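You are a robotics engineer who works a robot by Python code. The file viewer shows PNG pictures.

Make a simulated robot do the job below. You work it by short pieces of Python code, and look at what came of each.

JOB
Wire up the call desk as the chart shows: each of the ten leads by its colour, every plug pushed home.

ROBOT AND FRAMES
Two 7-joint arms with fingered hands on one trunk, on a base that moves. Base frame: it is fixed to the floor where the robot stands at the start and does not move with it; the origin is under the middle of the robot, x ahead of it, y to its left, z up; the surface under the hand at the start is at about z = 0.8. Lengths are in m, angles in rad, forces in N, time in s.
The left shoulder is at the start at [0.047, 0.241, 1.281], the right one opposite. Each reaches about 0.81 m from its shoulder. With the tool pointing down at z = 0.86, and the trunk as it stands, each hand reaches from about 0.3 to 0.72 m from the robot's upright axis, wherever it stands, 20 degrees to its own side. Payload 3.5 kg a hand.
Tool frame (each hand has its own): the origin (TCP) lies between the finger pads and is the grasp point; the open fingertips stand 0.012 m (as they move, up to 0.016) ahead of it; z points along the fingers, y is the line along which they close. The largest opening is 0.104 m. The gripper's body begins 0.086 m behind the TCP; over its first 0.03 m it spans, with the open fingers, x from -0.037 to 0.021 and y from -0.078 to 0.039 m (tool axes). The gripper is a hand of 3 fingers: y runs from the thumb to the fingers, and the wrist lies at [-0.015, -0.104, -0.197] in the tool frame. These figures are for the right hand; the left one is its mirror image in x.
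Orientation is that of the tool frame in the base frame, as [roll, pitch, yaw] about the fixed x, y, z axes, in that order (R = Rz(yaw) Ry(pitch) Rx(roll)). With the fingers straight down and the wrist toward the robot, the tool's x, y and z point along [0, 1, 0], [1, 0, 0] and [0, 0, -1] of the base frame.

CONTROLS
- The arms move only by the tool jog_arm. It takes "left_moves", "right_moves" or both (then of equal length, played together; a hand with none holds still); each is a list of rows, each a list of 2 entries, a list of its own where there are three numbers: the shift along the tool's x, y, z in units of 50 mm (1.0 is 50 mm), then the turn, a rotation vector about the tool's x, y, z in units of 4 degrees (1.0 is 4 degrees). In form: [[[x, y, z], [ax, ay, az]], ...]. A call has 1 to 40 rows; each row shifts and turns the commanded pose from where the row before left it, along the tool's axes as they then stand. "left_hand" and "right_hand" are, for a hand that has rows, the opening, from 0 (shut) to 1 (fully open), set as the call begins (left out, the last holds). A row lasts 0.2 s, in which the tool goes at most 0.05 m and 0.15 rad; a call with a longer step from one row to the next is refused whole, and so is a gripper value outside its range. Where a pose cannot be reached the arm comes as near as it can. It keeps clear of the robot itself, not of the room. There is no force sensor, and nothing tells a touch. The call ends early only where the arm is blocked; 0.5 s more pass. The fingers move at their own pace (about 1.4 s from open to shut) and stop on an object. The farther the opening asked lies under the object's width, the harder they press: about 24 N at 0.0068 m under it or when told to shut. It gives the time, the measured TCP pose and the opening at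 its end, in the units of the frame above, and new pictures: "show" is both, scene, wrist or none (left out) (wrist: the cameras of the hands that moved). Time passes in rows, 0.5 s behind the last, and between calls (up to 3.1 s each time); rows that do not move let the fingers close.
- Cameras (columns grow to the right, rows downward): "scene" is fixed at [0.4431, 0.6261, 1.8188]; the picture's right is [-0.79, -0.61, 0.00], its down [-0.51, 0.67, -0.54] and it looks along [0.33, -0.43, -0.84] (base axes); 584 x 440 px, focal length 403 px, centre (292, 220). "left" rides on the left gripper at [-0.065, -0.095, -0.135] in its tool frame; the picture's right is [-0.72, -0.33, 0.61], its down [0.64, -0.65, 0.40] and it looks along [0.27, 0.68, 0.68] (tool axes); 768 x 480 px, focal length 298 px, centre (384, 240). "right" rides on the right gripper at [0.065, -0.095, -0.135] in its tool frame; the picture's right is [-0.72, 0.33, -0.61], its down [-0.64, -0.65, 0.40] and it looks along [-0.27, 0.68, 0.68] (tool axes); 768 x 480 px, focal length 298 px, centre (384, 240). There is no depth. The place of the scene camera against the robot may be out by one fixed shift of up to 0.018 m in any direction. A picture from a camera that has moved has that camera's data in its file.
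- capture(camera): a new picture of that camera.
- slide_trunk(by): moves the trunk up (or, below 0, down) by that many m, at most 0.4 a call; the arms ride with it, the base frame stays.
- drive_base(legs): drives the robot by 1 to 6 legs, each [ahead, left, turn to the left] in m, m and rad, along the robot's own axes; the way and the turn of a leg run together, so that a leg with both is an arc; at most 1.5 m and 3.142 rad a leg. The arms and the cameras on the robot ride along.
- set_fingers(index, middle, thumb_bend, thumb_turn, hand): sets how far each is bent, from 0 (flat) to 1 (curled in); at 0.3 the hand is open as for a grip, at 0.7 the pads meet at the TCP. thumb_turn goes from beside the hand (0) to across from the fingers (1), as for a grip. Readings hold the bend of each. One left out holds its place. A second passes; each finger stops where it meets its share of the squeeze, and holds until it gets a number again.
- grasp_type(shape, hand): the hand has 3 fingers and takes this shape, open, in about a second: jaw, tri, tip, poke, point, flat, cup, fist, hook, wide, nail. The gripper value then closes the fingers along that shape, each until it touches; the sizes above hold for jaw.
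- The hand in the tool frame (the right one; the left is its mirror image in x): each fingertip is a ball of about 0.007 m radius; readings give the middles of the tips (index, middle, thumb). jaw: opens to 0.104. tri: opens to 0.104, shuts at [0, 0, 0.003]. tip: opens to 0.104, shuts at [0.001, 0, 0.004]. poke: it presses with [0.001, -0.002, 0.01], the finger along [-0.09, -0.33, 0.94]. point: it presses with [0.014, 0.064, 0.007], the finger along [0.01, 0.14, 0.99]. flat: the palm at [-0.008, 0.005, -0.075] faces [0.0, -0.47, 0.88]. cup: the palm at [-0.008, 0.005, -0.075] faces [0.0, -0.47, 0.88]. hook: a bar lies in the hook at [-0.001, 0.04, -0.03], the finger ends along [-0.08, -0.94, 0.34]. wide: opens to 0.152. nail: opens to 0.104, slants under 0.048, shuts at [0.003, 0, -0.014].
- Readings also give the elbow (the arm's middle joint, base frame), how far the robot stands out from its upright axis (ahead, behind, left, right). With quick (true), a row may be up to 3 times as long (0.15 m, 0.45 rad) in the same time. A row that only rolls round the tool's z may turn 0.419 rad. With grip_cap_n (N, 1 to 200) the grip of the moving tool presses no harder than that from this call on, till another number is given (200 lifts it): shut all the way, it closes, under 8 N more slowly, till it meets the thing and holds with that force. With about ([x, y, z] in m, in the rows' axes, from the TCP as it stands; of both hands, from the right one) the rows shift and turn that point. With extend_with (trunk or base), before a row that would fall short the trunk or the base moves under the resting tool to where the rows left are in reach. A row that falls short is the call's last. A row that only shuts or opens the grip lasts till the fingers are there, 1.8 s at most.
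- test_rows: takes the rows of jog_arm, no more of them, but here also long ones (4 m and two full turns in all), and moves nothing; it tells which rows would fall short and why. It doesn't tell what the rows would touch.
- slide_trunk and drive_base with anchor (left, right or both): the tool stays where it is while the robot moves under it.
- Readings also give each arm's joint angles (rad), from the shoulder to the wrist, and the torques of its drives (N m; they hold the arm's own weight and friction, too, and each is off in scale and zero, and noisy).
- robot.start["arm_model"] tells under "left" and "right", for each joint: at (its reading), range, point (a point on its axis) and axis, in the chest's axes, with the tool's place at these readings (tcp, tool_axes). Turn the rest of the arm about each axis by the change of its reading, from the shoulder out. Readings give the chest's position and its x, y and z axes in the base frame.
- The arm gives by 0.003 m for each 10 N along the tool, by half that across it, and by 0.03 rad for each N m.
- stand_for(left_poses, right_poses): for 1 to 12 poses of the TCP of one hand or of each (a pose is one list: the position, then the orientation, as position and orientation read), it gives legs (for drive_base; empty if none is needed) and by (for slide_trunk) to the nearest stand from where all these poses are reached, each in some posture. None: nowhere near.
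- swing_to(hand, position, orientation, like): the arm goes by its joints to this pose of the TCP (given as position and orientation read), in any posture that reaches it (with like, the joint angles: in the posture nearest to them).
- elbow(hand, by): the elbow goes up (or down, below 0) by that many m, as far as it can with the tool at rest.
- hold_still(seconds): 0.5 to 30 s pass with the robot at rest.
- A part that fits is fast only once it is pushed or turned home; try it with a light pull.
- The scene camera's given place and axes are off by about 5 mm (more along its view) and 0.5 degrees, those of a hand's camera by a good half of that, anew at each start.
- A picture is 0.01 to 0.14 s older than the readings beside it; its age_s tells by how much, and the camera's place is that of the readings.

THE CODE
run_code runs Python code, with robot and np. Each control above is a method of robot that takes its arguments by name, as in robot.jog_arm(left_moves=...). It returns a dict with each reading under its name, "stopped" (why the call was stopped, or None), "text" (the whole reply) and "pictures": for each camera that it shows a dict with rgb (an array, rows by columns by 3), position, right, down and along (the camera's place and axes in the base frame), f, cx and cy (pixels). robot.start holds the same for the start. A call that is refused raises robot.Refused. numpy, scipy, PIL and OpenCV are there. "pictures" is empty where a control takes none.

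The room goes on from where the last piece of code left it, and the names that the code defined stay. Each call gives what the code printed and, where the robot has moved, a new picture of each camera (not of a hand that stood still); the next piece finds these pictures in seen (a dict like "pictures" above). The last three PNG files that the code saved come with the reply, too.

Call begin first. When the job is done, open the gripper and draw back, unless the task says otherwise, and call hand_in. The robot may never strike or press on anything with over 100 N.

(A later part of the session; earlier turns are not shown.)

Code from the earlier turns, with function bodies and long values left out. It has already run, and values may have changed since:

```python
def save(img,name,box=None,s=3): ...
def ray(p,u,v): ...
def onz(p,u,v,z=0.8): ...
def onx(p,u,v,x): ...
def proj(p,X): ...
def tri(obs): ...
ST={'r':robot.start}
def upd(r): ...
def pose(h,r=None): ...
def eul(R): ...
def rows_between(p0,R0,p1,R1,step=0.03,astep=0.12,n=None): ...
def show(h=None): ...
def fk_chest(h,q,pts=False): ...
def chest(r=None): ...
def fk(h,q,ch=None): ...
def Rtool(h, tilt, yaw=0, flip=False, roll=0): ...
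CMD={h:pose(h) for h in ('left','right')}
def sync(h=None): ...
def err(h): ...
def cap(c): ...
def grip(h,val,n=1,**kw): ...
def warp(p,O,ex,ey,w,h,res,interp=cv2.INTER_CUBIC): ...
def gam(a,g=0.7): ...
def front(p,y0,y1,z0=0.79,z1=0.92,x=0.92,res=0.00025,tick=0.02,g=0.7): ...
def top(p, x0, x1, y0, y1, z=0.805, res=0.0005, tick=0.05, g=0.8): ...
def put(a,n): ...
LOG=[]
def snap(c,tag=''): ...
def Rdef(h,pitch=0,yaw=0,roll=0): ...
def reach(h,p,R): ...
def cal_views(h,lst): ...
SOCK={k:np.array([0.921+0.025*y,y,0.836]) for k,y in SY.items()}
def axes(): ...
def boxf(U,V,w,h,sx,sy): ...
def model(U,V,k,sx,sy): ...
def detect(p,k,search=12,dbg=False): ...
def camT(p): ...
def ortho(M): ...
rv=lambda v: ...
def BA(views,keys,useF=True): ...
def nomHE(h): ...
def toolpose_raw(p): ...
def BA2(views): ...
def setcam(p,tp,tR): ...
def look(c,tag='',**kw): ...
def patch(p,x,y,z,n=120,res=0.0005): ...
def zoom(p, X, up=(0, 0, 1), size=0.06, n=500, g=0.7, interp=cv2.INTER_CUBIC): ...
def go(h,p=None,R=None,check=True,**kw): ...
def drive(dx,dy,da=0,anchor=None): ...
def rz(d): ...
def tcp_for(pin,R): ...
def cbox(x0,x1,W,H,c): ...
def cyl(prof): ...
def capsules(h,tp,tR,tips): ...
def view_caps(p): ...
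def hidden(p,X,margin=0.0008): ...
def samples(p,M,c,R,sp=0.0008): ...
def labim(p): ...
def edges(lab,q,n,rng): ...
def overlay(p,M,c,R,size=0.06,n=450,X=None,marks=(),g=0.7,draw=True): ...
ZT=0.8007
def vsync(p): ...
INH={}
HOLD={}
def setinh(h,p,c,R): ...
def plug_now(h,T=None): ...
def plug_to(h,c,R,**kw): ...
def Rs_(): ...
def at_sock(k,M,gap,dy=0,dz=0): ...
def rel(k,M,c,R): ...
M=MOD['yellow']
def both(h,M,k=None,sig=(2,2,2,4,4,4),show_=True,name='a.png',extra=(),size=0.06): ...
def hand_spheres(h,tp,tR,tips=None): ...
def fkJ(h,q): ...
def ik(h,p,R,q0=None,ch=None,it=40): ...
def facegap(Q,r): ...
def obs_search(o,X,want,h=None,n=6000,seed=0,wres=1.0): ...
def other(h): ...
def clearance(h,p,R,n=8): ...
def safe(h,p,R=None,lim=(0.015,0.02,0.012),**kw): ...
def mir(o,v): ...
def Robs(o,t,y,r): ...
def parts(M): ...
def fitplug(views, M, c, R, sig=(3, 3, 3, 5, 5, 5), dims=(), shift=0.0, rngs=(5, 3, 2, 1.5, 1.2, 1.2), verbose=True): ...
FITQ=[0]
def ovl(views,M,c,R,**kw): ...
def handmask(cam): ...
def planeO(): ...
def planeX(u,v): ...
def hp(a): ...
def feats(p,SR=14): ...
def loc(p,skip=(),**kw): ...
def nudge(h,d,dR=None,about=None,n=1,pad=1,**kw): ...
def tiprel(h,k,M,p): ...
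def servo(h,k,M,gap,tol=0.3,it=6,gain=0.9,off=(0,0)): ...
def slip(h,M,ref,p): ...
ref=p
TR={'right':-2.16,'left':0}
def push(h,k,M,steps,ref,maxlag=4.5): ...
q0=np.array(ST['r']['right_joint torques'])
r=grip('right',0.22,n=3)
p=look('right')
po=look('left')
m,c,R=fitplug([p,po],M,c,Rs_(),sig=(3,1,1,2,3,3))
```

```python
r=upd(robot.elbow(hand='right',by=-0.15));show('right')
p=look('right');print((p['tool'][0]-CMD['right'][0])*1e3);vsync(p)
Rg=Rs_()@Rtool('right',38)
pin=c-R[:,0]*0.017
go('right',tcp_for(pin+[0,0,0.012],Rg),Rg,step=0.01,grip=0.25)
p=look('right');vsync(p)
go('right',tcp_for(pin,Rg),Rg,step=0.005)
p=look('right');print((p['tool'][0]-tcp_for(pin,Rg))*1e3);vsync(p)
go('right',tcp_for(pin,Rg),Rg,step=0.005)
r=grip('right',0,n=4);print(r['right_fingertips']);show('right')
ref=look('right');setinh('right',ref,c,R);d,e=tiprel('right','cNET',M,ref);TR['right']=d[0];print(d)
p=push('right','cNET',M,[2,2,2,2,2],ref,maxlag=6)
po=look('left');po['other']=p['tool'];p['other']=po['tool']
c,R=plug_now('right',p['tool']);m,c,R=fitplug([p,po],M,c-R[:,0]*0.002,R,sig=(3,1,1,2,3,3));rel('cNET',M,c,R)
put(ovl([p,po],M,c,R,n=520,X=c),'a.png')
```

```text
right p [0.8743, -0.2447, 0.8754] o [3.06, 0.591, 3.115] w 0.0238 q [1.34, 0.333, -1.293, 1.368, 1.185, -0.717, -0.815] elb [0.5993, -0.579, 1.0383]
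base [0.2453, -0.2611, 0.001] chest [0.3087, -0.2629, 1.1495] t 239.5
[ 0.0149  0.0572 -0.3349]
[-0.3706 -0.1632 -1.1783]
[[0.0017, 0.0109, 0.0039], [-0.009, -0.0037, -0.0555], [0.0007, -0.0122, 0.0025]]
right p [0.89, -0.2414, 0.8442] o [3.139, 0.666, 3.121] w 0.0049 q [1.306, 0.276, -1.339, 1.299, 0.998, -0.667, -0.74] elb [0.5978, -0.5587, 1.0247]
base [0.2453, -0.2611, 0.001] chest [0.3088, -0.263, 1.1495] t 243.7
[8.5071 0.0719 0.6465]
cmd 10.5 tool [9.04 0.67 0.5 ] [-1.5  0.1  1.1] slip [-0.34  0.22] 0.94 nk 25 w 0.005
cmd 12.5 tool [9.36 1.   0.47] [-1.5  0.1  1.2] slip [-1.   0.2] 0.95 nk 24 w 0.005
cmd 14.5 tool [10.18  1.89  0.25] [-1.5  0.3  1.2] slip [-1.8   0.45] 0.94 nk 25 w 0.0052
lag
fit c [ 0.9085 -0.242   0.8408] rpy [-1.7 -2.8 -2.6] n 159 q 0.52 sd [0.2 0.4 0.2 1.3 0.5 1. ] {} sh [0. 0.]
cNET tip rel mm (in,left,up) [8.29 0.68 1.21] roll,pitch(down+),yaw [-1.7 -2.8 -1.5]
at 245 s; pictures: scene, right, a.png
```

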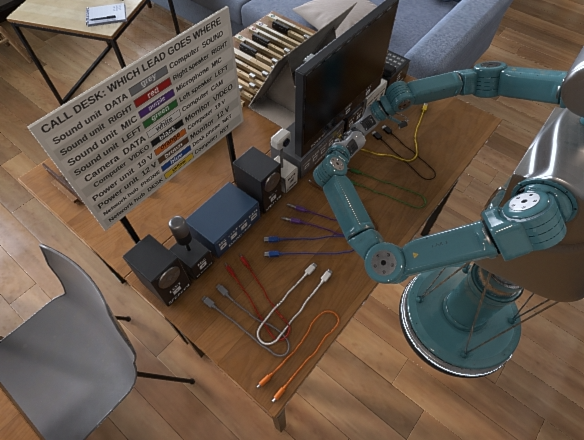

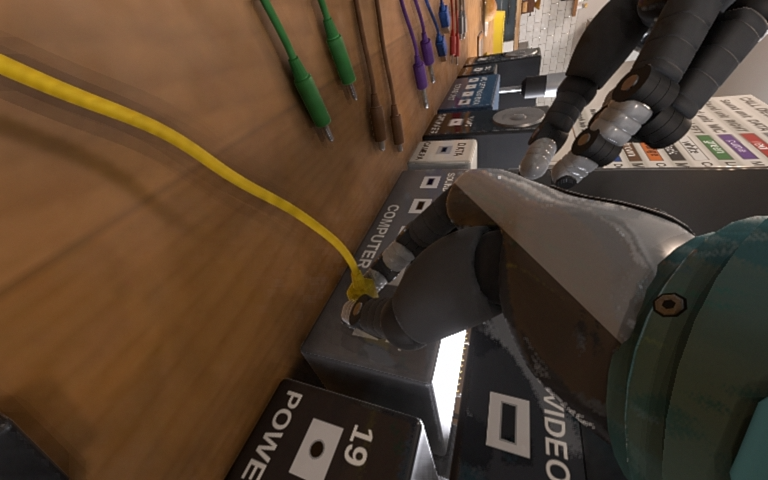

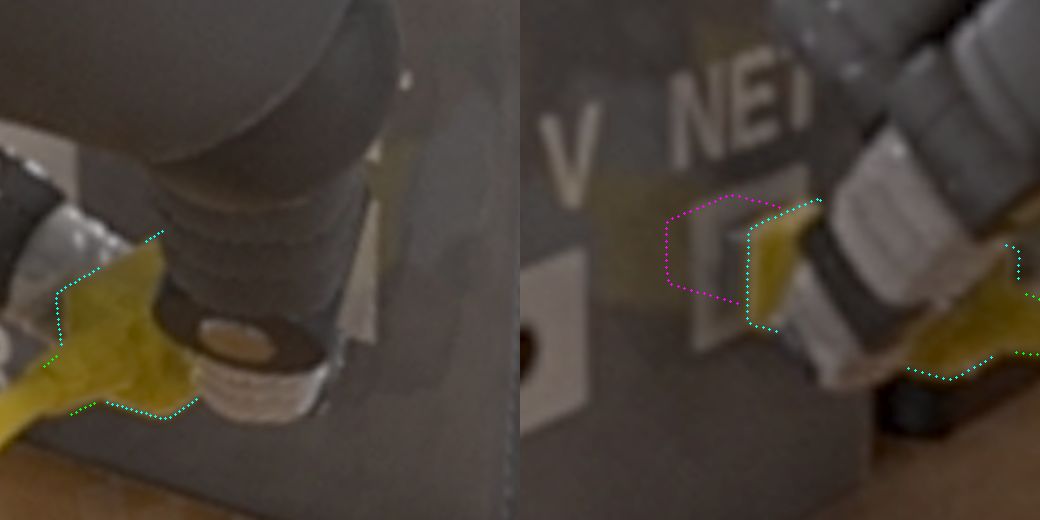

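```python
def force(h,r0,r1):
    c_,C=chest(r1);pp,RR,J,Pn=fkJ(h,r1[h+'_joint angles']);dt=np.array(r1[h+'_joint torques'])-np.array(r0[h+'_joint torques'])
    w=1/np.array([.5,.5,.35,.35,.12,.12,.08]);A=J[:3].T*w[:,None]
    F=np.linalg.lstsq(A,dt*w,rcond=None)[0];return C@F,dt,dt-J[:3].T@F
for q in LOG[ref['id']+1:]:
    if q['cam']=='right':print([np.round(v,2) for v in force('right',ref['r'],q['r'])],q['r']['right_fingertips'])
r0=LOG[77]['r']
for q in LOG[78:90]:
    if q['cam']=='right':print(q['id'],[np.round(v,2) for v in force('right',r0,q['r'])],q['r']['right_joint angles'][3])
```

```text
[array([ 3.85,  0.61, -0.2 ]), array([ 1.26,  0.28,  0.64, -0.86, -0.48,  0.33, -0.09]), array([ 0.2 , -0.27, -0.04, -0.07, -0.03, -0.03,  0.03])] [[0.0017, 0.0109, 0.0039], [-0.0089, -0.0019, -0.0598], [0.0009, -0.0118, 0.0023]]
[array([ 6.58,  1.4 , -0.81]), array([ 1.76,  0.49,  1.04, -1.55, -0.67,  0.58, -0.21]), array([ 0.22, -0.27,  0.06, -0.24,  0.05, -0.03, -0.02])] [[0.0017, 0.0109, 0.0039], [-0.0089, -0.0019, -0.0598], [0.0009, -0.0118, 0.0023]]
[array([ 9.52,  1.63, -0.22]), array([ 3.08,  0.98,  1.63, -1.9 , -1.12,  0.95, -0.3 ]), array([ 0.31, -0.27, -0.13, -0.07, -0.01, -0.04, -0.01])] [[0.0015, 0.0097, 0.0042], [-0.0089, -0.0019, -0.0598], [0.002, -0.0118, 0.0034]]
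78 [array([-0.07, -0.07,  0.05]), array([-0.05,  0.18, -0.05,  0.21, -0.03,  0.  ,  0.01]), array([-0.06,  0.17, -0.05,  0.21, -0.03,  0.01,  0.01])] 0.592
79 [array([-0.16, -0.07,  0.07]), array([ 0.1 , -0.33,  0.04, -0.18,  0.01, -0.05, -0.04]), array([ 0.11, -0.31,  0.04, -0.2 ,  0.  , -0.03, -0.04])] 0.559
80 [array([ 0.48,  0.93, -0.73]), array([-0.16, -0.46, -0.19,  0.12,  0.03,  0.02, -0.04]), array([ 0.12, -0.12, -0.14,  0.01, -0.01, -0.02, -0.04])] 0.531
81 [array([ 0.87, -0.28,  0.57]), array([ 0.67,  0.57, -0.13,  0.07, -0.1 ,  0.19, -0.11]), array([ 0.07,  0.14, -0.27,  0.26, -0.  , -0.01, -0.07])] 0.508
83 [array([ 2.86,  0.68, -0.84]), array([ 0.65,  0.43, -0.34, -0.55, -0.2 ,  0.37, -0.15]), array([ 0.29, -0.26, -0.35, -0.08,  0.01, -0.03, -0.07])] 0.464
84 [array([ 2.87, -0.05, -0.39]), array([ 0.98,  0.8 , -0.41, -0.84, -0.23,  0.41, -0.16]), array([ 0.35, -0.32, -0.44, -0.2 ,  0.04, -0.02, -0.06])] 0.428
85 [array([ 4.23,  0.63, -0.26]), array([ 1.59,  0.89, -0.78, -0.58, -0.24,  0.71, -0.23]), array([ 0.47, -0.25, -0.9 , -0.02,  0.04, -0.03, -0.09])] 0.365
86 [array([ 9.29,  1.8 , -2.71]), array([ 1.63,  2.39, -1.97, -0.91, -0.49,  1.46, -0.27]), array([ 0.45, -0.14, -1.78,  0.24,  0.05,  0.  , -0.  ])] 0.201
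88 [array([ 6.  , -4.36,  1.73]), array([ 2.  ,  3.54, -1.72, -5.63, -0.27,  1.24, -0.32]), array([-0.84, -1.38, -1.07, -2.11,  0.47, -0.08, -0.04])] 0.264
89 [array([ 5.72, -4.97,  1.96]), array([ 1.91,  3.71, -1.4 , -5.9 , -0.36,  1.2 , -0.32]), array([-0.99, -1.48, -0.69, -2.25,  0.41, -0.1 , -0.04])] 0.265
at 245 s; pictures: none, as the robot has not moved
```

```python
def push(h,k,M,steps,ref,fmax=22,lat=None,dstop=99):
    ex,ey,ez=axes();d0=tiprel(h,k,M,ref)[0][1:] if lat is None else np.array(lat)
    d=tiprel(h,k,M,[q for q in LOG if q['cam']==h][-1])[0]
    for s in steps:
        er=np.clip((d0-d[1:])*0.8,-1.5,1.5)
        nudge(h,(ex*s+ey*er[0]+ez*er[1])*1e-3,n=max(1,int(abs(s)/1.5)))
        p=look(h);d,e=tiprel(h,k,M,p);sl,q=slip(h,M,ref,p);TR[h]+=s;F=Rs_().T@force(h,ref['r'],p['r'])[0]
        print('cmd %.1f'%TR[h],'tool',np.round(d,1),np.round(e,1),'slip',np.round(sl,1),'%.2f'%q,'depth %.1f'%(d[0]+sl[0]),'F',np.round(F,1),'nk',p['nk'],'rms %.2f'%p['rms'])
        if abs(F[0])>fmax or d[0]+sl[0]>dstop:break
    return p
p=push('right','cNET',M,[1,2,2,2,2,2,2],ref,dstop=12)
po=look('left');po['other']=p['tool'];p['other']=po['tool']
c,R=plug_now('right',p['tool']);m,c,R=fitplug([p,po],M,c-R[:,0]*0.003,R,sig=(3,1,1,2,3,3));rel('cNET',M,c,R)
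put(ovl([p,po],M,c,R,n=520,X=c),'a.png')
```

```text
cmd 15.5 tool [10.4  1.8  0.9] [-1.6  0.4  1.3] slip [-2.1  0.2] 0.93 depth 8.3 F [11.4  0.6  0.1] nk 25 rms 0.10
cmd 17.5 tool [12.6  0.9  0.8] [-1.5  0.4  1.3] slip [-1.9  0.3] 0.95 depth 10.7 F [11.3 -0.7 -0.9] nk 26 rms 0.14
cmd 19.5 tool [14.4  0.8  0.9] [-1.4  0.4  1.4] slip [-1.9  0.3] 0.95 depth 12.5 F [11.3 -1.  -0.4] nk 27 rms 0.10
fit c [ 0.9124 -0.2427  0.8408] rpy [-1.4 -0.9 -1.7] n 154 q 0.52 sd [0.2 0.3 0.2 1.3 0.5 0.9] {} sh [0. 0.]
cNET tip rel mm (in,left,up) [12.19  0.33  0.8 ] roll,pitch(down+),yaw [-1.4 -0.9 -0.6]
at 247 s; pictures: scene, right, a.png
```

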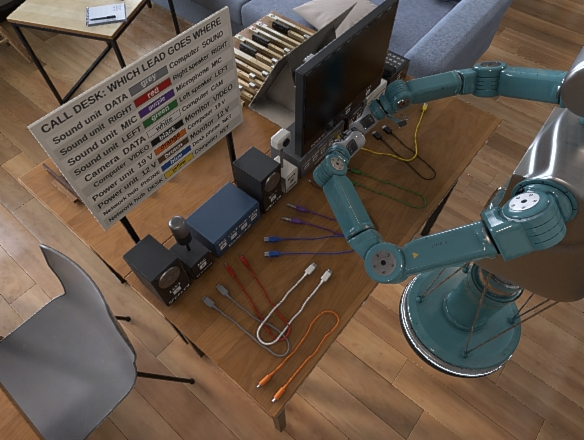

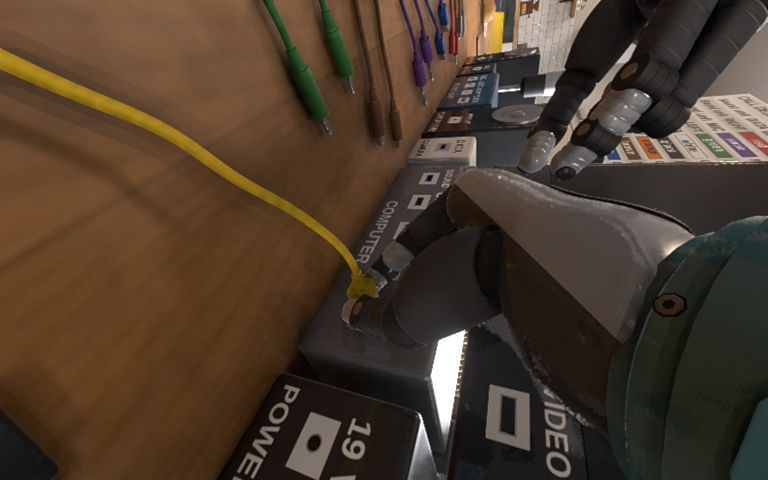

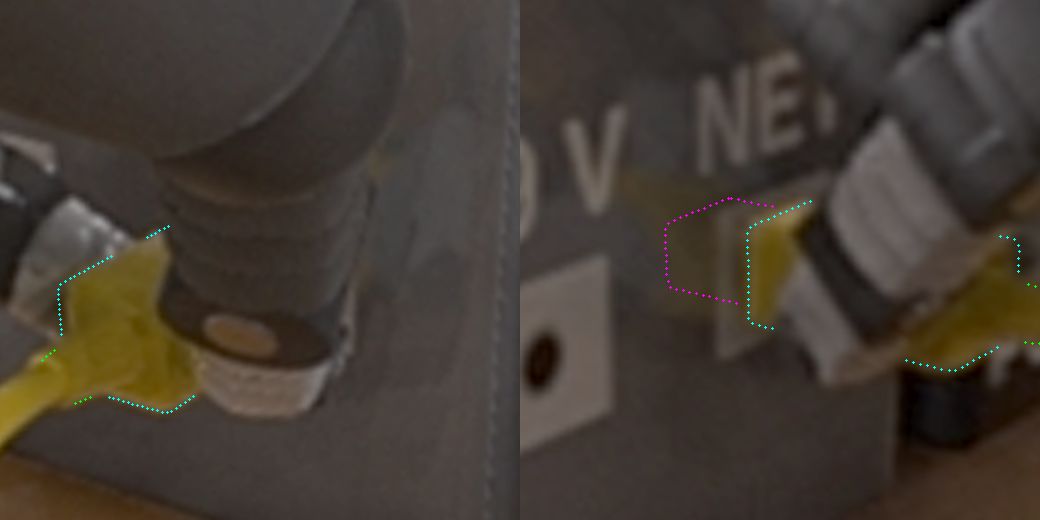

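```python
p=push('right','cNET',M,[2,2,2,2],ref,fmax=18)
print('-- ease off and light pull')
p=push('right','cNET',M,[-4,-4,-3,-2,-2,-2,-2],ref,fmax=25)
```

```text
cmd 21.5 tool [14.7  0.6  0.8] [-1.4  0.4  1.5] slip [-2.2  0.4] 0.93 depth 12.6 F [15.5 -0.7 -0.8] nk 28 rms 0.09
cmd 23.5 tool [15.6  0.4  0.6] [-1.4  0.6  1.6] slip [-2.3  0.6] 0.90 depth 13.2 F [19.4 -0.4 -0.3] nk 27 rms 0.12
-- ease off and light pull
cmd 19.5 tool [15.3 -0.   1. ] [-1.4  0.3  1.5] slip [-2.9  0.5] 0.91 depth 12.4 F [10.6 -1.4 -0. ] nk 29 rms 0.09
cmd 15.5 tool [14.4 -0.6  0.8] [-1.3  0.1  1.4] slip [-1.8  0.1] 0.94 depth 12.5 F [ 3.5 -3.3 -0.4] nk 27 rms 0.13
cmd 12.5 tool [13.5 -1.   0.8] [-1.4  0.   1.3] slip [-1.  -0.1] 0.95 depth 12.5 F [-3.2 -4.1  1.8] nk 27 rms 0.11
cmd 10.5 tool [12.9 -1.2  0.7] [-1.4 -0.1  1.1] slip [-0.3 -0.2] 0.94 depth 12.6 F [-5.6 -2.5  1.4] nk 27 rms 0.12
cmd 8.5 tool [12.5 -1.3  0.7] [-1.5 -0.3  1. ] slip [-0.1 -0.2] 0.96 depth 12.4 F [-9.6 -2.7  1.6] nk 27 rms 0.12
cmd 6.5 tool [11.7 -1.5  0.6] [-1.5 -0.3  1. ] slip [ 0.4 -0.4] 0.93 depth 12.1 F [-9.8 -1.2  0.5] nk 28 rms 0.12
cmd 4.5 tool [ 9.4 -0.6  0.5] [-1.5 -0.4  0.9] slip [0. 0.] 0.94 depth 9.4 F [-10.6  -1.1   0.4] nk 26 rms 0.10
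at 253 s; pictures: scene, right
```

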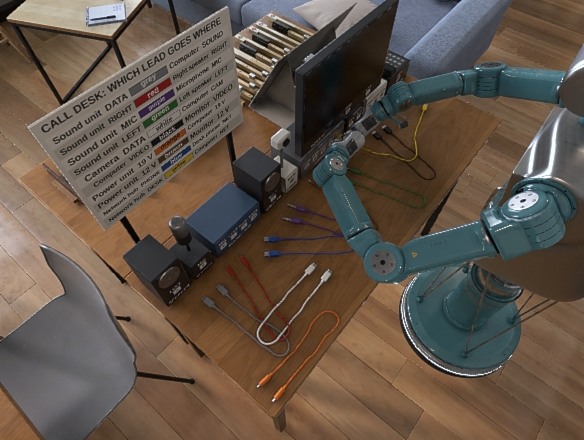

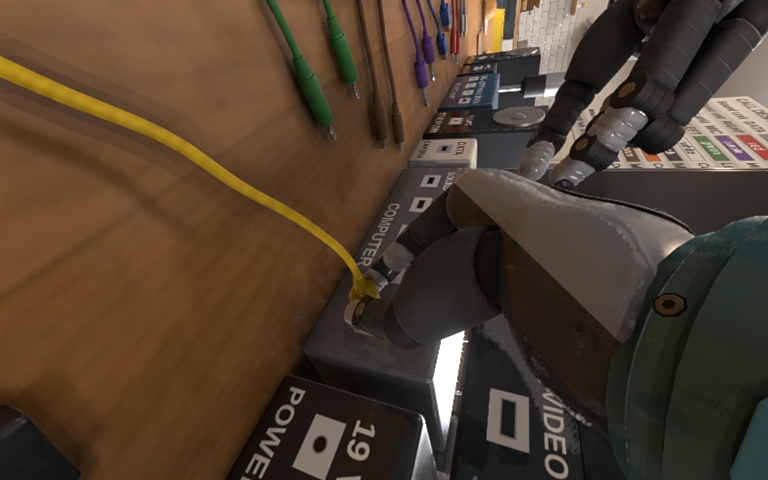

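```python
p=push('right','cNET',M,[5,5,3,3,2,2,2,2],ref,fmax=18,lat=(0.1,0.5))
p=push('right','cNET',M,[-4,-3],ref,fmax=25,lat=(0.1,0.5))
r=grip('right',0.23,n=4)
go('right',CMD['right'][0]+[-0.012,0,0.028],step=0.008,check=False)
p=look('right');vsync(p);po=look('left');po['other']=p['tool'];p['other']=po['tool']
m,c,R=fitplug([p,po],M,at_sock('cNET',M,-12.5),Rs_(),sig=(3,1,1,2,3,3));rel('cNET',M,c,R)
put(ovl([p,po],M,c,R,n=520,X=c,draw=False),'a.png')
```

```text
cmd 9.5 tool [10.2  0.7  0.5] [-1.6 -0.   1. ] slip [-1.5  0.2] 0.94 depth 8.8 F [-2.5  1.4 -0.4] nk 26 rms 0.09
cmd 14.5 tool [11.6  2.   0.1] [-1.6  0.3  1.3] slip [-3.1  0.4] 0.90 depth 8.5 F [ 6.7  1.5 -2.6] nk 24 rms 0.10
cmd 17.5 tool [12.5  2.3  0.5] [-1.6  0.4  1.4] slip [-4.2  0.4] 0.91 depth 8.3 F [10.   0.1 -1.9] nk 25 rms 0.09
cmd 20.5 tool [14.1  2.   0.9] [-1.5  0.6  1.5] slip [-4.4  0.4] 0.88 depth 9.7 F [13.9 -0.7 -1.3] nk 27 rms 0.11
cmd 22.5 tool [15.6  1.2  0.7] [-1.4  0.6  1.6] slip [-4.3  0.6] 0.88 depth 11.3 F [15.9 -0.9 -2.9] nk 26 rms 0.10
cmd 24.5 tool [16.1  0.9  0.8] [-1.4  0.7  1.7] slip [-4.6  0.7] 0.87 depth 11.6 F [18.1 -1.8 -2.1] nk 26 rms 0.12
cmd 20.5 tool [15.4 -0.3  0.7] [-1.4  0.5  1.7] slip [-3.4  0.2] 0.94 depth 11.9 F [12.4 -1.9 -1.9] nk 27 rms 0.12
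cmd 17.5 tool [14.6 -0.9  0.4] [-1.3  0.3  1.6] slip [-2.6 -0.1] 0.94 depth 12.0 F [ 6.5 -4.  -0.6] nk 27 rms 0.13
fit c [ 0.9129 -0.2433  0.8405] rpy [-1.4 -0.6  0.1] n 287 q 0.65 sd [0.1 0.1 0.1 1.  0.3 0.5] {} sh [0. 0.]
cNET tip rel mm (in,left,up) [12.65  0.09  0.43] roll,pitch(down+),yaw [-1.4 -0.6  1.2]
at 262 s; pictures: scene, right, a.png
```

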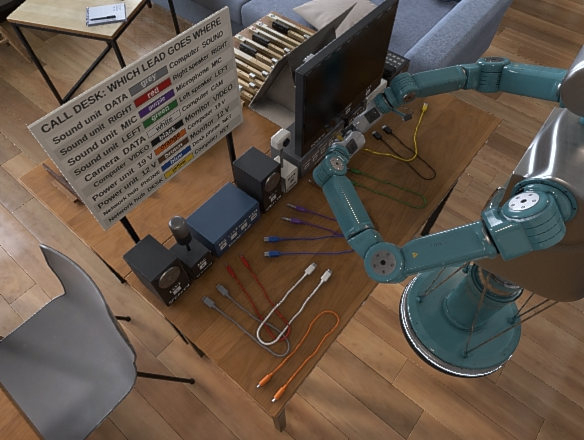

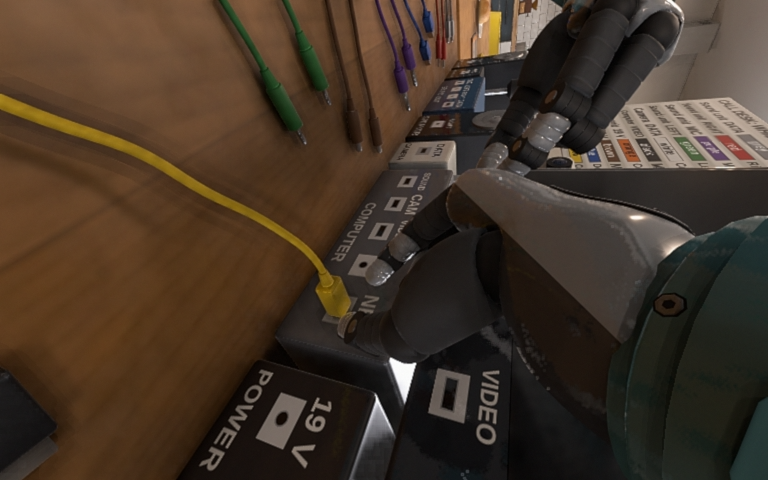

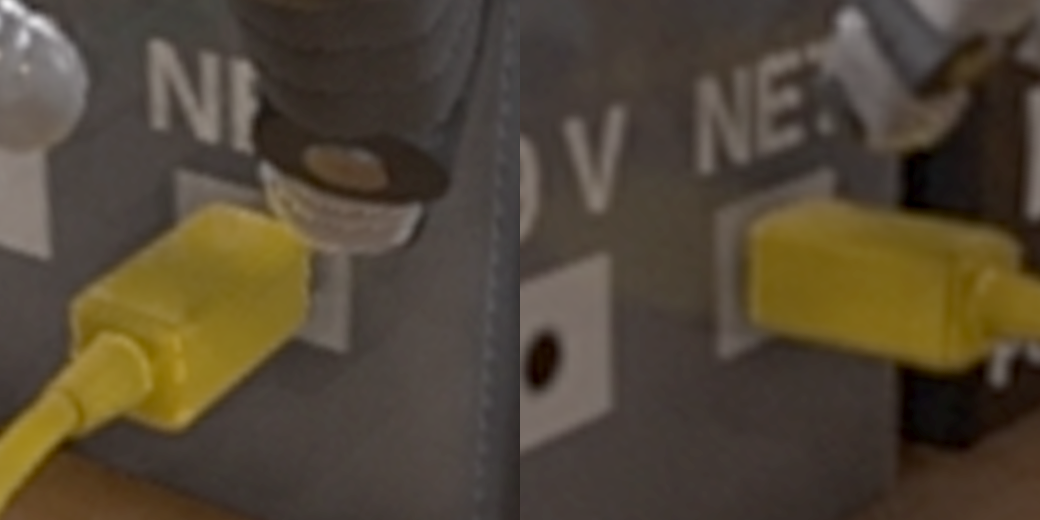

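```python
DONE={'cNET':'yellow'}
def base(): return np.array(ST['r']['robot x, y, heading'])
def sgn(h): return 1 if h=='left' else -1
def tidy(h):
    q=ST['r'][h+'_joint angles'];ez_=ST['r'][h+'_elbow'][2]
    if q[5]>-0.45 and ez_>1.03: upd(robot.elbow(hand=h,by=-min(0.12,ez_-1.0)));print('elbow',h,ST['r'][h+'_joint angles'])
def home(h,z=0.95,dy=0.2):
    b=base();p,R=CMD[h]
    if p[2]<z-0.03: go(h,p+[-0.03 if p[0]>0.8 else 0,0,min(0.05,z-p[2])],step=0.02)
    safe(h,[b[0]+0.53,b[1]+sgn(h)*dy,z],Robs(h,35,0,0),lim=(0.01,0.02,0.008));tidy(h)
def drive_to(x,y,a=0,anchor=None):
    b=base();d=rz(-np.degrees(b[2]))@[x-b[0],y-b[1],0];return drive(d[0],d[1],a-b[2],anchor)
def survey(h,X,tilt=25,yaw=0,d=(0.02,0.045,0.05),name='a.png',w=0.07):
    R=Rtool(h,tilt,yaw=yaw);p=np.array([X[0],X[1],ZT])+rz(yaw)@(np.array(d)*[1,-sgn(h),1]);p[0]=min(p[0],0.918+0.0193*p[1]-0.045)
    safe(h,p,R,grip=0.25);q=look(h);print('survey nk',q['nk'],'sd',q['sd'].max().round(2))
    if q['nk']>=8:vsync(q)
    if name:put(top(q,X[0]+w,X[0]-w,X[1]+w,X[1]-w,z=ZT+0.007,res=w/280,tick=0.02),name)
    return q
home('left');home('right')
drive_to(0.245,-0.43)
sv=survey('right',[0.75,-0.60],d=(0.05,0.045,0.05));show()
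```

```text
base [0.2429, -0.4307, -0.008]
survey nk 5 sd 0.56
left p [0.7771, -0.2317, 0.9521] o [-3.137, -0.613, -0.01] w 0.0274 q [1.223, 1.094, -1.019, 2.037, 1.45, -0.885, -0.934] elb [0.4758, 0.0649, 1.0787]
right p [0.8007, -0.5544, 0.8505] o [3.137, 0.435, 3.136] w 0.0263 q [1.241, 0.761, -1.244, 1.733, 1.356, -0.841, -0.866] elb [0.5368, -0.8598, 1.0414]
base [0.2429, -0.431, -0.011] chest [0.3071, -0.4315, 1.1509] t 270.4
at 270 s; pictures: scene, right, left, a.png
```

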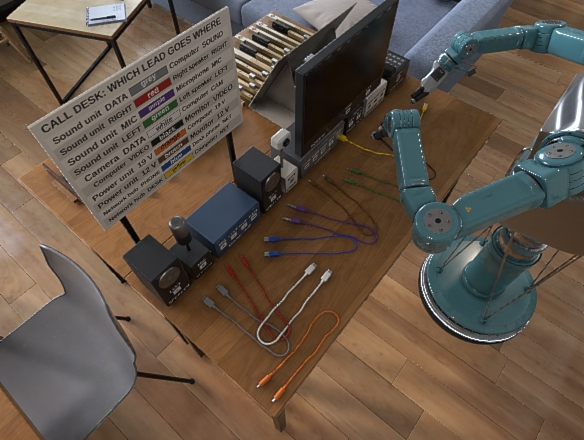

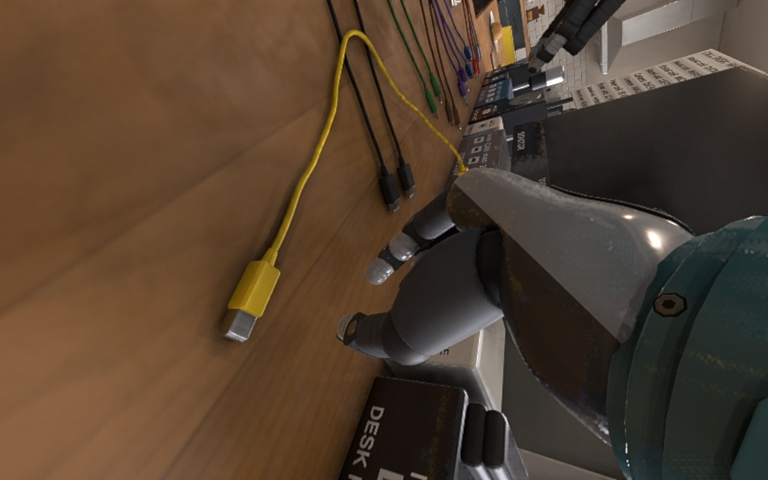

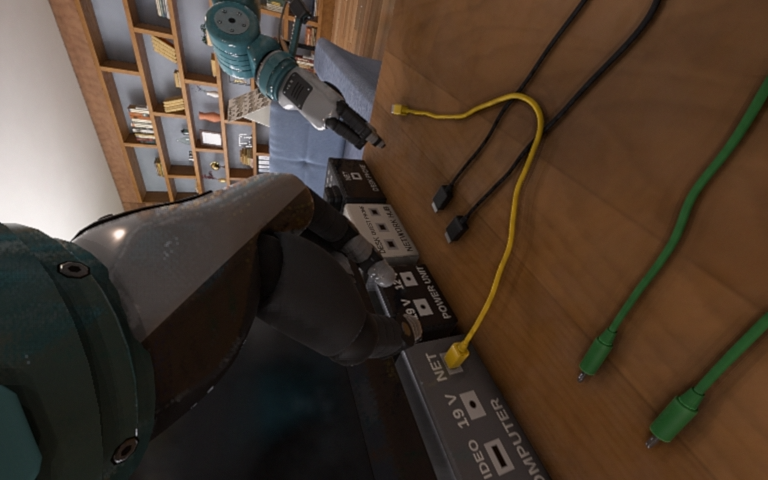

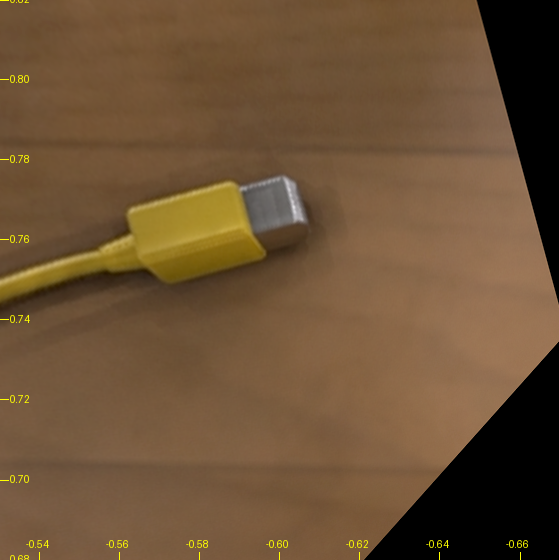

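```python
def hz(M): return (M['H'] if M['t']=='box' else M['W'])/2e3
def tablefit(views,M,x,y,yaw,**kw):
    kw.setdefault('sig',(3,3,.3,1,1.5,6));return fitplug(views,M,[x,y,ZT+hz(M)],rz(yaw),**kw)
def yawof(R): return np.degrees(np.arctan2(R[1,0],R[0,0]))
def pick(h,M,c,R,back=None,tilt=35,lift=0.035,extra=0.014,zoff=0.0,name='a.png'):
    back=(back or M.get('back',16))*1e-3;Rg=Rtool(h,tilt,yaw=yawof(R));op=(M['W']*1e-3+extra)/0.104
    def pinp(c,R):
        q=c-R[:,0]*back;q[2]=max(q[2],ZT+0.0074)+zoff;return q
    if CMD[h][0][2]<ZT+0.055:go(h,CMD[h][0]+[0,0,0.02],check=False)
    safe(h,tcp_for(pinp(c,R)+[0,0,0.045],Rg),Rg,grip=op,lim=(0.008,0.02,0.01))
    go(h,tcp_for(pinp(c,R)+[0,0,0.018],Rg),Rg,step=0.01,pad=1)
    p=look(h);vsync(p);m,c1,R1=fitplug([p],M,c,R,sig=(1.5,1.5,.2,.5,.5,1.5),rngs=(3,2,1.5,1.2))
    if FITQ[0]>0.35 and np.linalg.norm(c1-c)<0.004:c=c1
    else:print('hover fit not used')
    tgt=tcp_for(pinp(c,R),Rg)
    go(h,tgt+[0,0,0.003],Rg,step=0.006,pad=1)
    p2=look(h)
    if p2['nk']>=8:vsync(p2)
    go(h,tgt,Rg,step=0.003)
    r=grip(h,0,n=5);print('w',r[h+'_gripper_width'],r[h+'_fingertips'])
    p3=look(h);T=p3['tool'] if p3['nk']>=8 else CMD[h];INH[h]=(T[1].T@(c-T[0]),T[1].T@R);HOLD[h]=M
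    go(h,CMD[h][0]+[0,0,lift],step=0.008,check=False)
    p4=look(h);c4,R4=plug_now(h,p4['tool']);m,c4,R4=fitplug([p4],M,c4,R4,sig=(1.5,1,1,2,3,2),rngs=(3,2,1.5,1.2));print('w',ST['r'][h+'_gripper_width'])
    if name:put(np.hstack([overlay(p,M,c,R,n=400),overlay(p3,M,c,R,n=400),overlay(p4,M,c4,R4,n=400)]),name)
    return p4
m,c,R=tablefit([sv],M,0.7655,-0.593,-76)
put(ovl([sv],M,c,R,n=400),'b.png')
p4=pick('right',M,c,R);show('right')
```

```text
fit c [ 0.7656 -0.5925  0.8067] rpy [ -0.2  -0.6 -75.3] n 249 q 0.73 sd [0.1 0.2 0.3 0.9 0.9 0.6] {} sh [0.]
fit c [ 0.7656 -0.5928  0.8067] rpy [ -0.2  -0.5 -74.7] n 136 q 0.81 sd [0.3 0.2 0.2 0.5 0.4 0.5] {} sh [0.]
w 0.0064 [[0.0005, 0.01, 0.0051], [-0.008, -0.0047, -0.0499], [0.0008, -0.0116, 0.003]]
fit c [ 0.7667 -0.5927  0.8391] rpy [ -0.7  -0.1 -77. ] n 57 q 0.71 sd [0.8 0.7 0.6 1.5 1.4 1.5] {} sh [0.]
w 0.0074
right p [0.7636, -0.574, 0.8441] o [-3.138, 0.612, 1.833] w 0.0074 q [1.096, 0.414, -1.292, 1.93, 0.131, -1.834, 0.693] elb [0.5575, -0.7712, 0.979]
base [0.2429, -0.431, -0.011] chest [0.3064, -0.4302, 1.1509] t 280.0
at 280 s; pictures: scene, right, b.png, a.png
```

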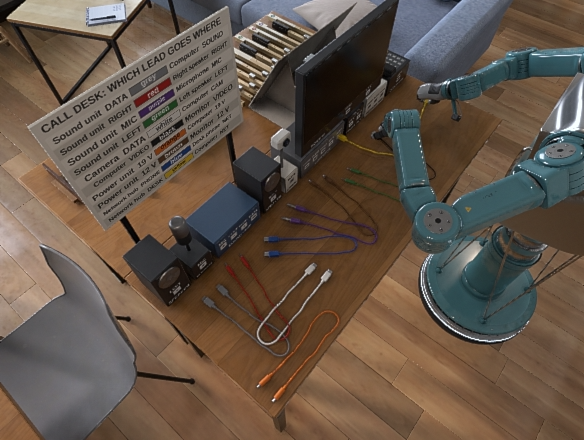

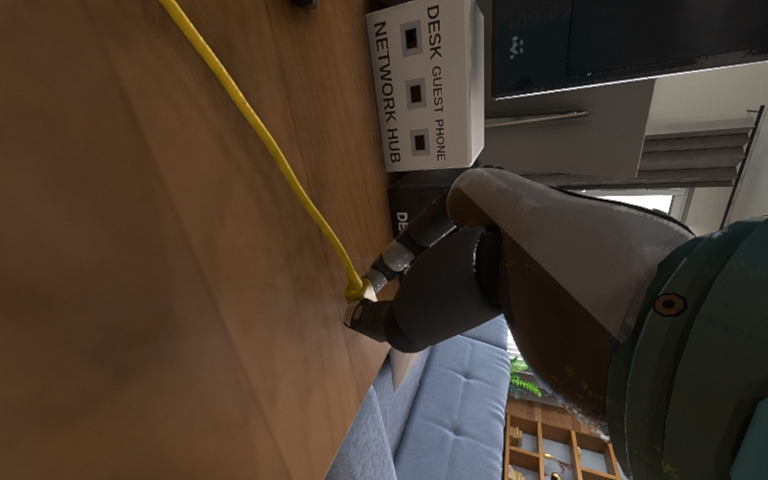

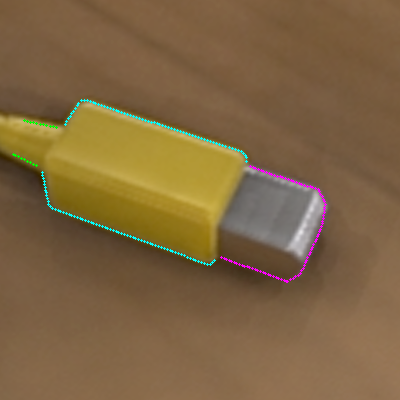

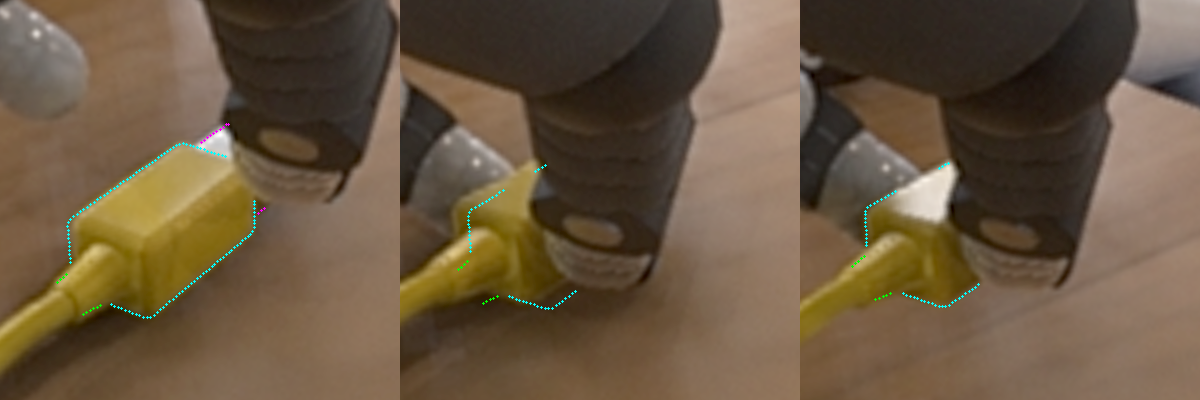

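```python
def measure(h,M,X=None,yaw=None,dims=(),sig=(2.5,2,2,6,6,6),name='a.png',via=None,retreat=True):
    o=other(h);b=base();s=sgn(o)
    if X is None:X=[0.745,b[1]+s*0.04,0.852]
    yaw=s*10 if yaw is None else yaw
    if via is not None:plug_to(h,via[0],rz(via[1]),step=0.02)
    a,B=INH[h];tR=rz(yaw)@B.T;safe(h,np.array(X)-tR@a,tR,step=0.02,astep=0.08,lim=(0.005,0.012,0.012),pad=1);tidy(h)
    ph=look(h)
    if ph['nk']>=8:vsync(ph)
    X=plug_now(h)[0];Y=rz(yaw-s*10)
    safe(o,X+Y@mir(o,[0.09,0.04,0.04]),Y@Robs(o,42,-12,-12),grip=0.2,lim=(0.012,0.018,0.01))
    safe(o,X+Y@mir(o,[0.102,-0.010,0.010]),Y@Robs(o,42,-12,-10),pad=2,lim=(0.012,0.018,0.008));v1=look(o);v1['other']=ph['tool']
    safe(o,X+Y@mir(o,[0.096,-0.082,0.020]),Y@Robs(o,27,-20,5),pad=2,lim=(0.012,0.018,0.008));v2=look(o);v2['other']=ph['tool']
    ph['other']=pose(o,ph['r']);V=[ph,v1,v2];print('nk',[p['nk'] for p in V])
    c,R=plug_now(h,ph['tool']);MV[:]=V
    sh=[0]+[0.45 if (p['nk']>=8 and ph['nk']>=8) else 0.9 for p in V[1:]]
    m,c,R=fitplug(V,M,c,R,sig=sig,shift=sh,dims=dims)
    m,c,R=fitplug(V,M,c,R,sig=sig,shift=sh,dims=dims,rngs=(2,1.5,1.2,1.2))
    put(ovl(V,m,c,R),name);setinh(h,ph,c,R)
    if retreat:
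        safe(o,X+Y@mir(o,[0.09,0.02,0.05]),Robs(o,40,-12,0),lim=(0.012,0.018,0.008))
        safe(o,[0.80,X[1]+s*0.17,0.935],Robs(o,45,-15,-10),lim=(0.012,0.018,0.008))
    return m,c,R
MV=[]
m,c,R=measure('right',M,via=([0.765,-0.52,0.855],-40))
```

```text
nk [25, 28, 19]
fit c [ 0.745  -0.3894  0.8519] rpy [-2.5  1.4  7.6] n 633 q 0.57 sd [0.2 0.2 0.2 0.5 0.3 0.2] {} sh [0.  0.4 0.4]
fit c [ 0.745  -0.3894  0.8519] rpy [-2.6  1.5  7.6] n 633 q 0.57 sd [0.2 0.3 0.2 0.5 0.3 0.2] {} sh [0.  0.4 0.4]
at 291 s; pictures: scene, right, left, a.png
```

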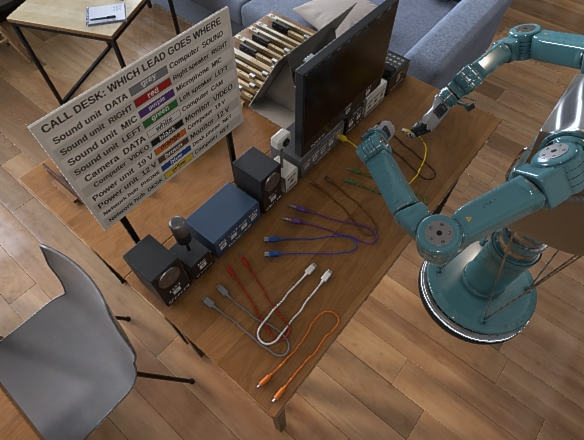

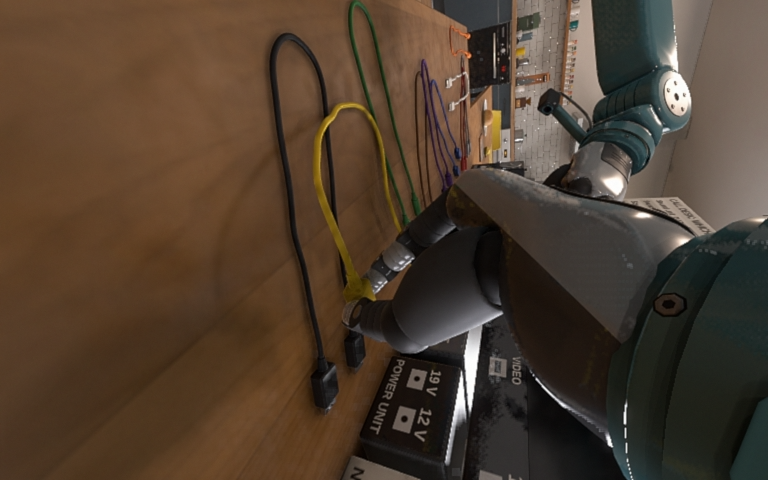

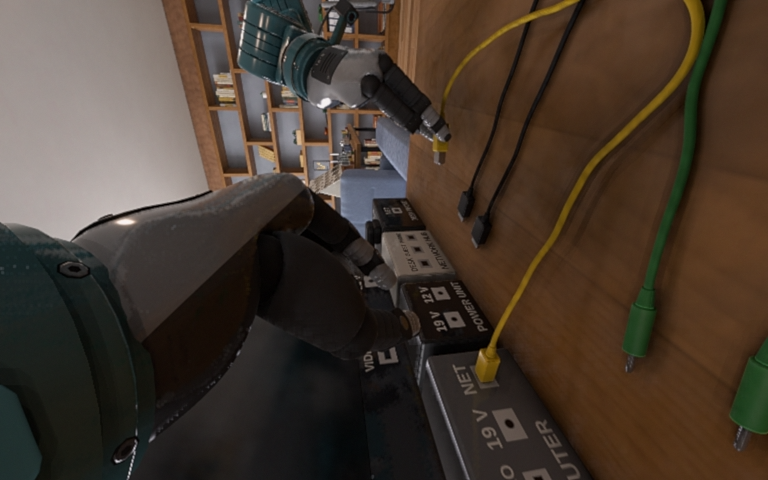

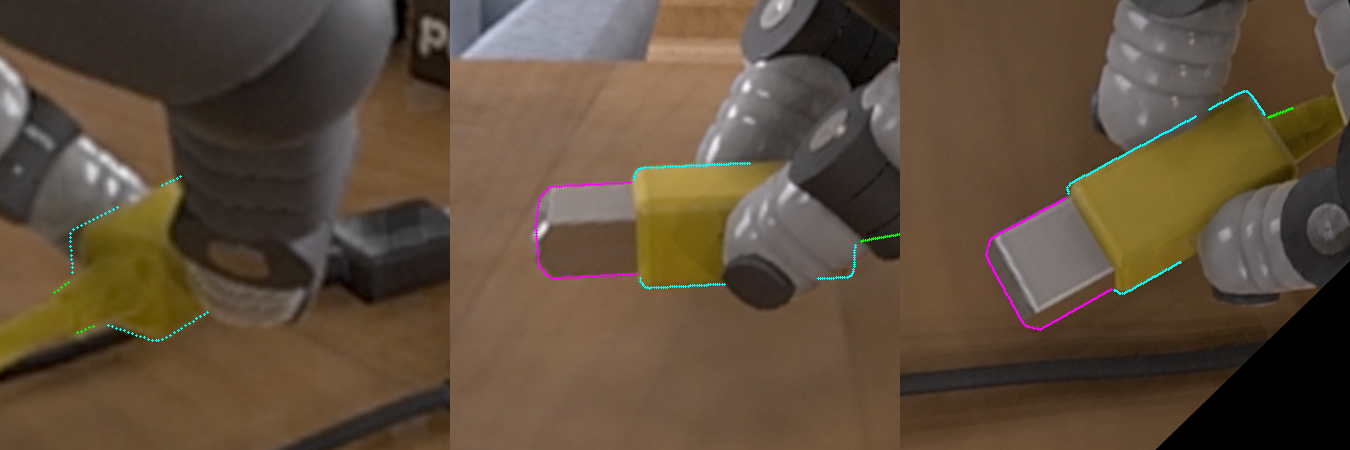

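```python
REFP={}
def approach(h,k,M,gap=2.0,off=(0,0),tol=0.3):
    c,R=plug_now(h);zt=SOCK[k][2]
    plug_to(h,at_sock(k,M,35,dz=6),Rs_(),step=0.02,astep=0.08);tidy(h)
    p=look(h)
    if p['nk']>=8:vsync(p)
    plug_to(h,at_sock(k,M,7),Rs_(),step=0.01,pad=1)
    p=look(h);sl,q=slip(h,M,MV[0],p);print('slip since measuring',np.round(sl,2),'%.2f'%q,'q',ST['r'][h+'_joint angles'])
    if p['nk']>=8:vsync(p)
    plug_to(h,at_sock(k,M,gap+1),Rs_(),step=0.004,pad=1)
    p,d=servo(h,k,M,gap,off=off,tol=tol);REFP[h]=p;TR[h]=d[0];return p,sl
def push(h,k,M,steps,ref=None,fmax=22,lat=(0,0),dstop=99,quiet=False):
    ref=ref or REFP[h];ex,ey,ez=axes();d0=np.array(lat,float)
    d=tiprel(h,k,M,[q for q in LOG if q['cam']==h][-1])[0]
    for s in steps:
        er=np.clip((d0-d[1:])*0.8,-1.2,1.2)
        nudge(h,(ex*s+ey*er[0]+ez*er[1])*1e-3,n=max(1,int(abs(s)/1.5)))
        p=look(h);d,e=tiprel(h,k,M,p);sl,q=slip(h,M,ref,p);TR[h]+=s;F=Rs_().T@force(h,ref['r'],p['r'])[0];dep=d[0]+sl[0]
        if not quiet:print('cmd %.1f'%TR[h],'tool',np.round(d,1),'slip',np.round(sl,1),'%.2f'%q,'depth %.1f'%dep,'F',np.round(F,1),'nk',p['nk'],'rms %.2f'%p['rms'])
        if p['nk']<5:print('few features');d=np.r_[d[0],d0]
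        if (s>0 and F[0]>fmax) or dep>dstop:break
    return p,dep,F,sl
def enter(h,k,M,lat=(0,0)):
    p,dep,F,sl=push(h,k,M,[1.5]*7,fmax=5.5,dstop=3.5,lat=lat)
    return dep>2.7 and abs(sl[1])<2.5,dep
def seat(h,k,M,lat=(0,0),f=19):
    p,dep,F,sl=push(h,k,M,[2.5]*int(M['l']/2.5+2)+[2]*6,fmax=f,lat=lat)
    return dep,F
def release(h,k,M,relax=(-4,-3),lat=(0,0),name='a.png',obs=True):
    push(h,k,M,relax,lat=lat,quiet=True)
    grip(h,(M['W']+9)/104,n=4)
    go(h,CMD[h][0]+[-0.014,0,0.028],step=0.008,check=False)
    return verify(h,k,M,name=name,obs=obs)
def verify(h,k,M,name='a.png',obs=True):
    o=other(h)
    if obs:safe(o,SOCK[k]+mir(o,[-0.063,0.083,0.095]),Robs(o,55,-25,-20),lim=(0.012,0.018,0.008))
    p=look(h);po=look(o);po['other']=p['tool'];p['other']=po['tool']
    if p['nk']>=8:vsync(p)
    m,c,R=fitplug([p,po],M,at_sock(k,M,-M['l']+1),Rs_(),sig=(3,.7,.7,2,2,2),verbose=False);d,e=rel(k,M,c,R);print('GAP %.2f'%(M['l']-d[0]),'q %.2f'%FITQ[0],p['nk'],po['nk'])
    put(ovl([p,po],M,c,R,n=450,X=c),name);return M['l']-d[0]
p,sl=approach('right','hDESK',M)
ok,dep=enter('right','hDESK',M)
if ok:
    dep,F=seat('right','hDESK',M)
    if dep>M['l']-2.2: release('right','hDESK',M)
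```

```text
slip since measuring [0.51 0.6 ] 0.81 q [1.431, 0.384, -1.536, 1.377, 1.243, -0.527, -0.764]
  servo [-3.96 -0.1  -0.17] [ 0.1 -0.2  0.1] 19 sd 0.12
  servo [-1.41  0.13  0.68] [ 0.1 -0.2  0.1] 22 sd 0.12
  servo [-1.41  0.15  0.67] [ 0.1 -0.3  0.1] 22 sd 0.12
  servo [-2.16 -0.49 -0.32] [ 0.1 -0.2  0.1] 20 sd 0.12
  servo [-2.19 -0.54 -0.41] [ 0.1 -0.2  0.1] 20 sd 0.12
  servo [-1.33  0.09  0.43] [ 0.1 -0.1  0.1] 19 sd 0.11
  servo [-1.85  0.83 -0.47] [ 0.1 -0.2  0.1] 19 sd 0.12
cmd -0.3 tool [-0.8  0.9 -0.9] slip [-0.2 -0.1] 0.99 depth -0.9 F [-0.1 -0.6  0.9] nk 17 rms 0.08
cmd 1.2 tool [ 1.  -0.   0.1] slip [-0.2 -0.4] 0.95 depth 0.7 F [ 0.6 -0.7  1.1] nk 21 rms 0.08
cmd 2.7 tool [1.9 0.1 0.5] slip [-0.9 -0.7] 0.90 depth 1.1 F [ 2.2 -0.3  0.1] nk 22 rms 0.08
cmd 4.2 tool [ 3.  -0.2 -0.2] slip [-0.9 -0.3] 0.95 depth 2.1 F [ 3.3  0.1 -1. ] nk 22 rms 0.07
cmd 5.7 tool [3.5 0.7 0.1] slip [-1.1 -0.2] 0.93 depth 2.4 F [ 3.2 -1.   0.3] nk 22 rms 0.10
cmd 7.2 tool [ 4.3 -0.   0.3] slip [-1.9 -0.4] 0.93 depth 2.5 F [ 3.6 -1.6  0.8] nk 21 rms 0.07
cmd 8.7 tool [ 6.2 -0.   0.5] slip [-2.  -0.6] 0.93 depth 4.2 F [ 4.  -1.2  0.3] nk 24 rms 0.09
cmd 11.2 tool [ 7.5  0.1 -0.5] slip [-2.3 -0.2] 0.94 depth 5.2 F [ 7.9 -0.8 -0.8] nk 22 rms 0.09
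cmd 13.7 tool [8.5 0.4 0.1] slip [-3.1 -0.4] 0.93 depth 5.4 F [ 7.7 -2.9  1.2] nk 24 rms 0.10
cmd 16.2 tool [9.8 0.7 0.6] slip [-3.8 -0.6] 0.92 depth 6.0 F [11.9 -1.5  0.4] nk 25 rms 0.10
cmd 18.7 tool [13.8  0.   0.3] slip [-3.1 -0.4] 0.93 depth 10.7 F [11.3 -0.8 -1.4] nk 26 rms 0.11
cmd 21.2 tool [14.1  0.3  0.2] slip [-3.3 -0.3] 0.92 depth 10.8 F [13.9  0.1 -0.9] nk 26 rms 0.09
cmd 23.7 tool [14.7  0.2 -0. ] slip [-4.  -0.2] 0.93 depth 10.8 F [19.1  0.4 -2.4] nk 27 rms 0.09
at 307 s; pictures: scene, right
```

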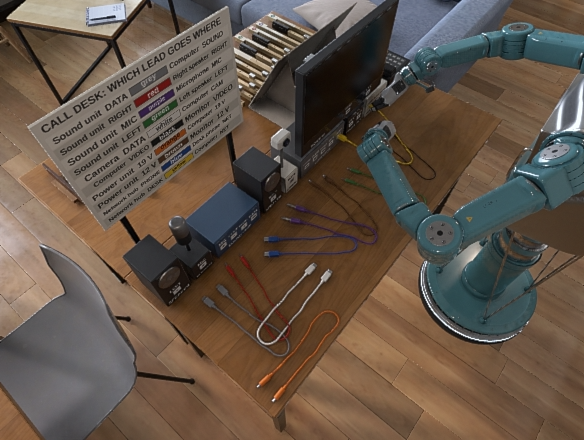

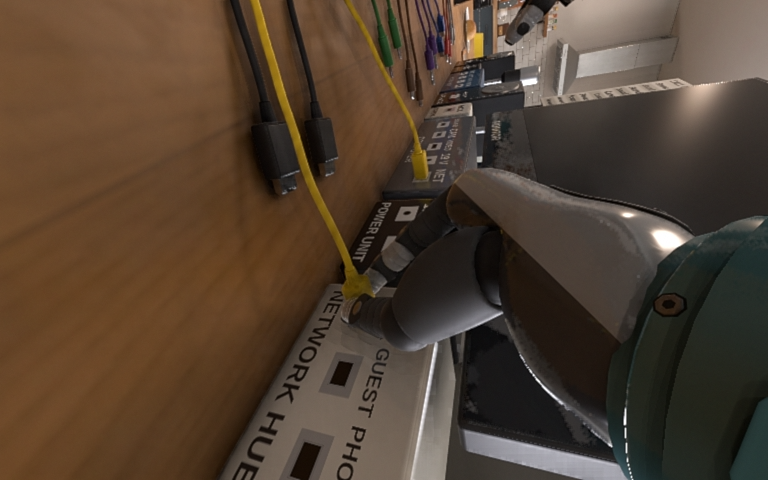

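```python
release('right','hDESK',M)
```

```text
hDESK tip rel mm (in,left,up) [12.94  0.2   0.29] roll,pitch(down+),yaw [ 0.1 -0.3  0.7]
GAP 0.06 q 0.64 32 29
at 313 s; pictures: scene, right, left, a.png
```

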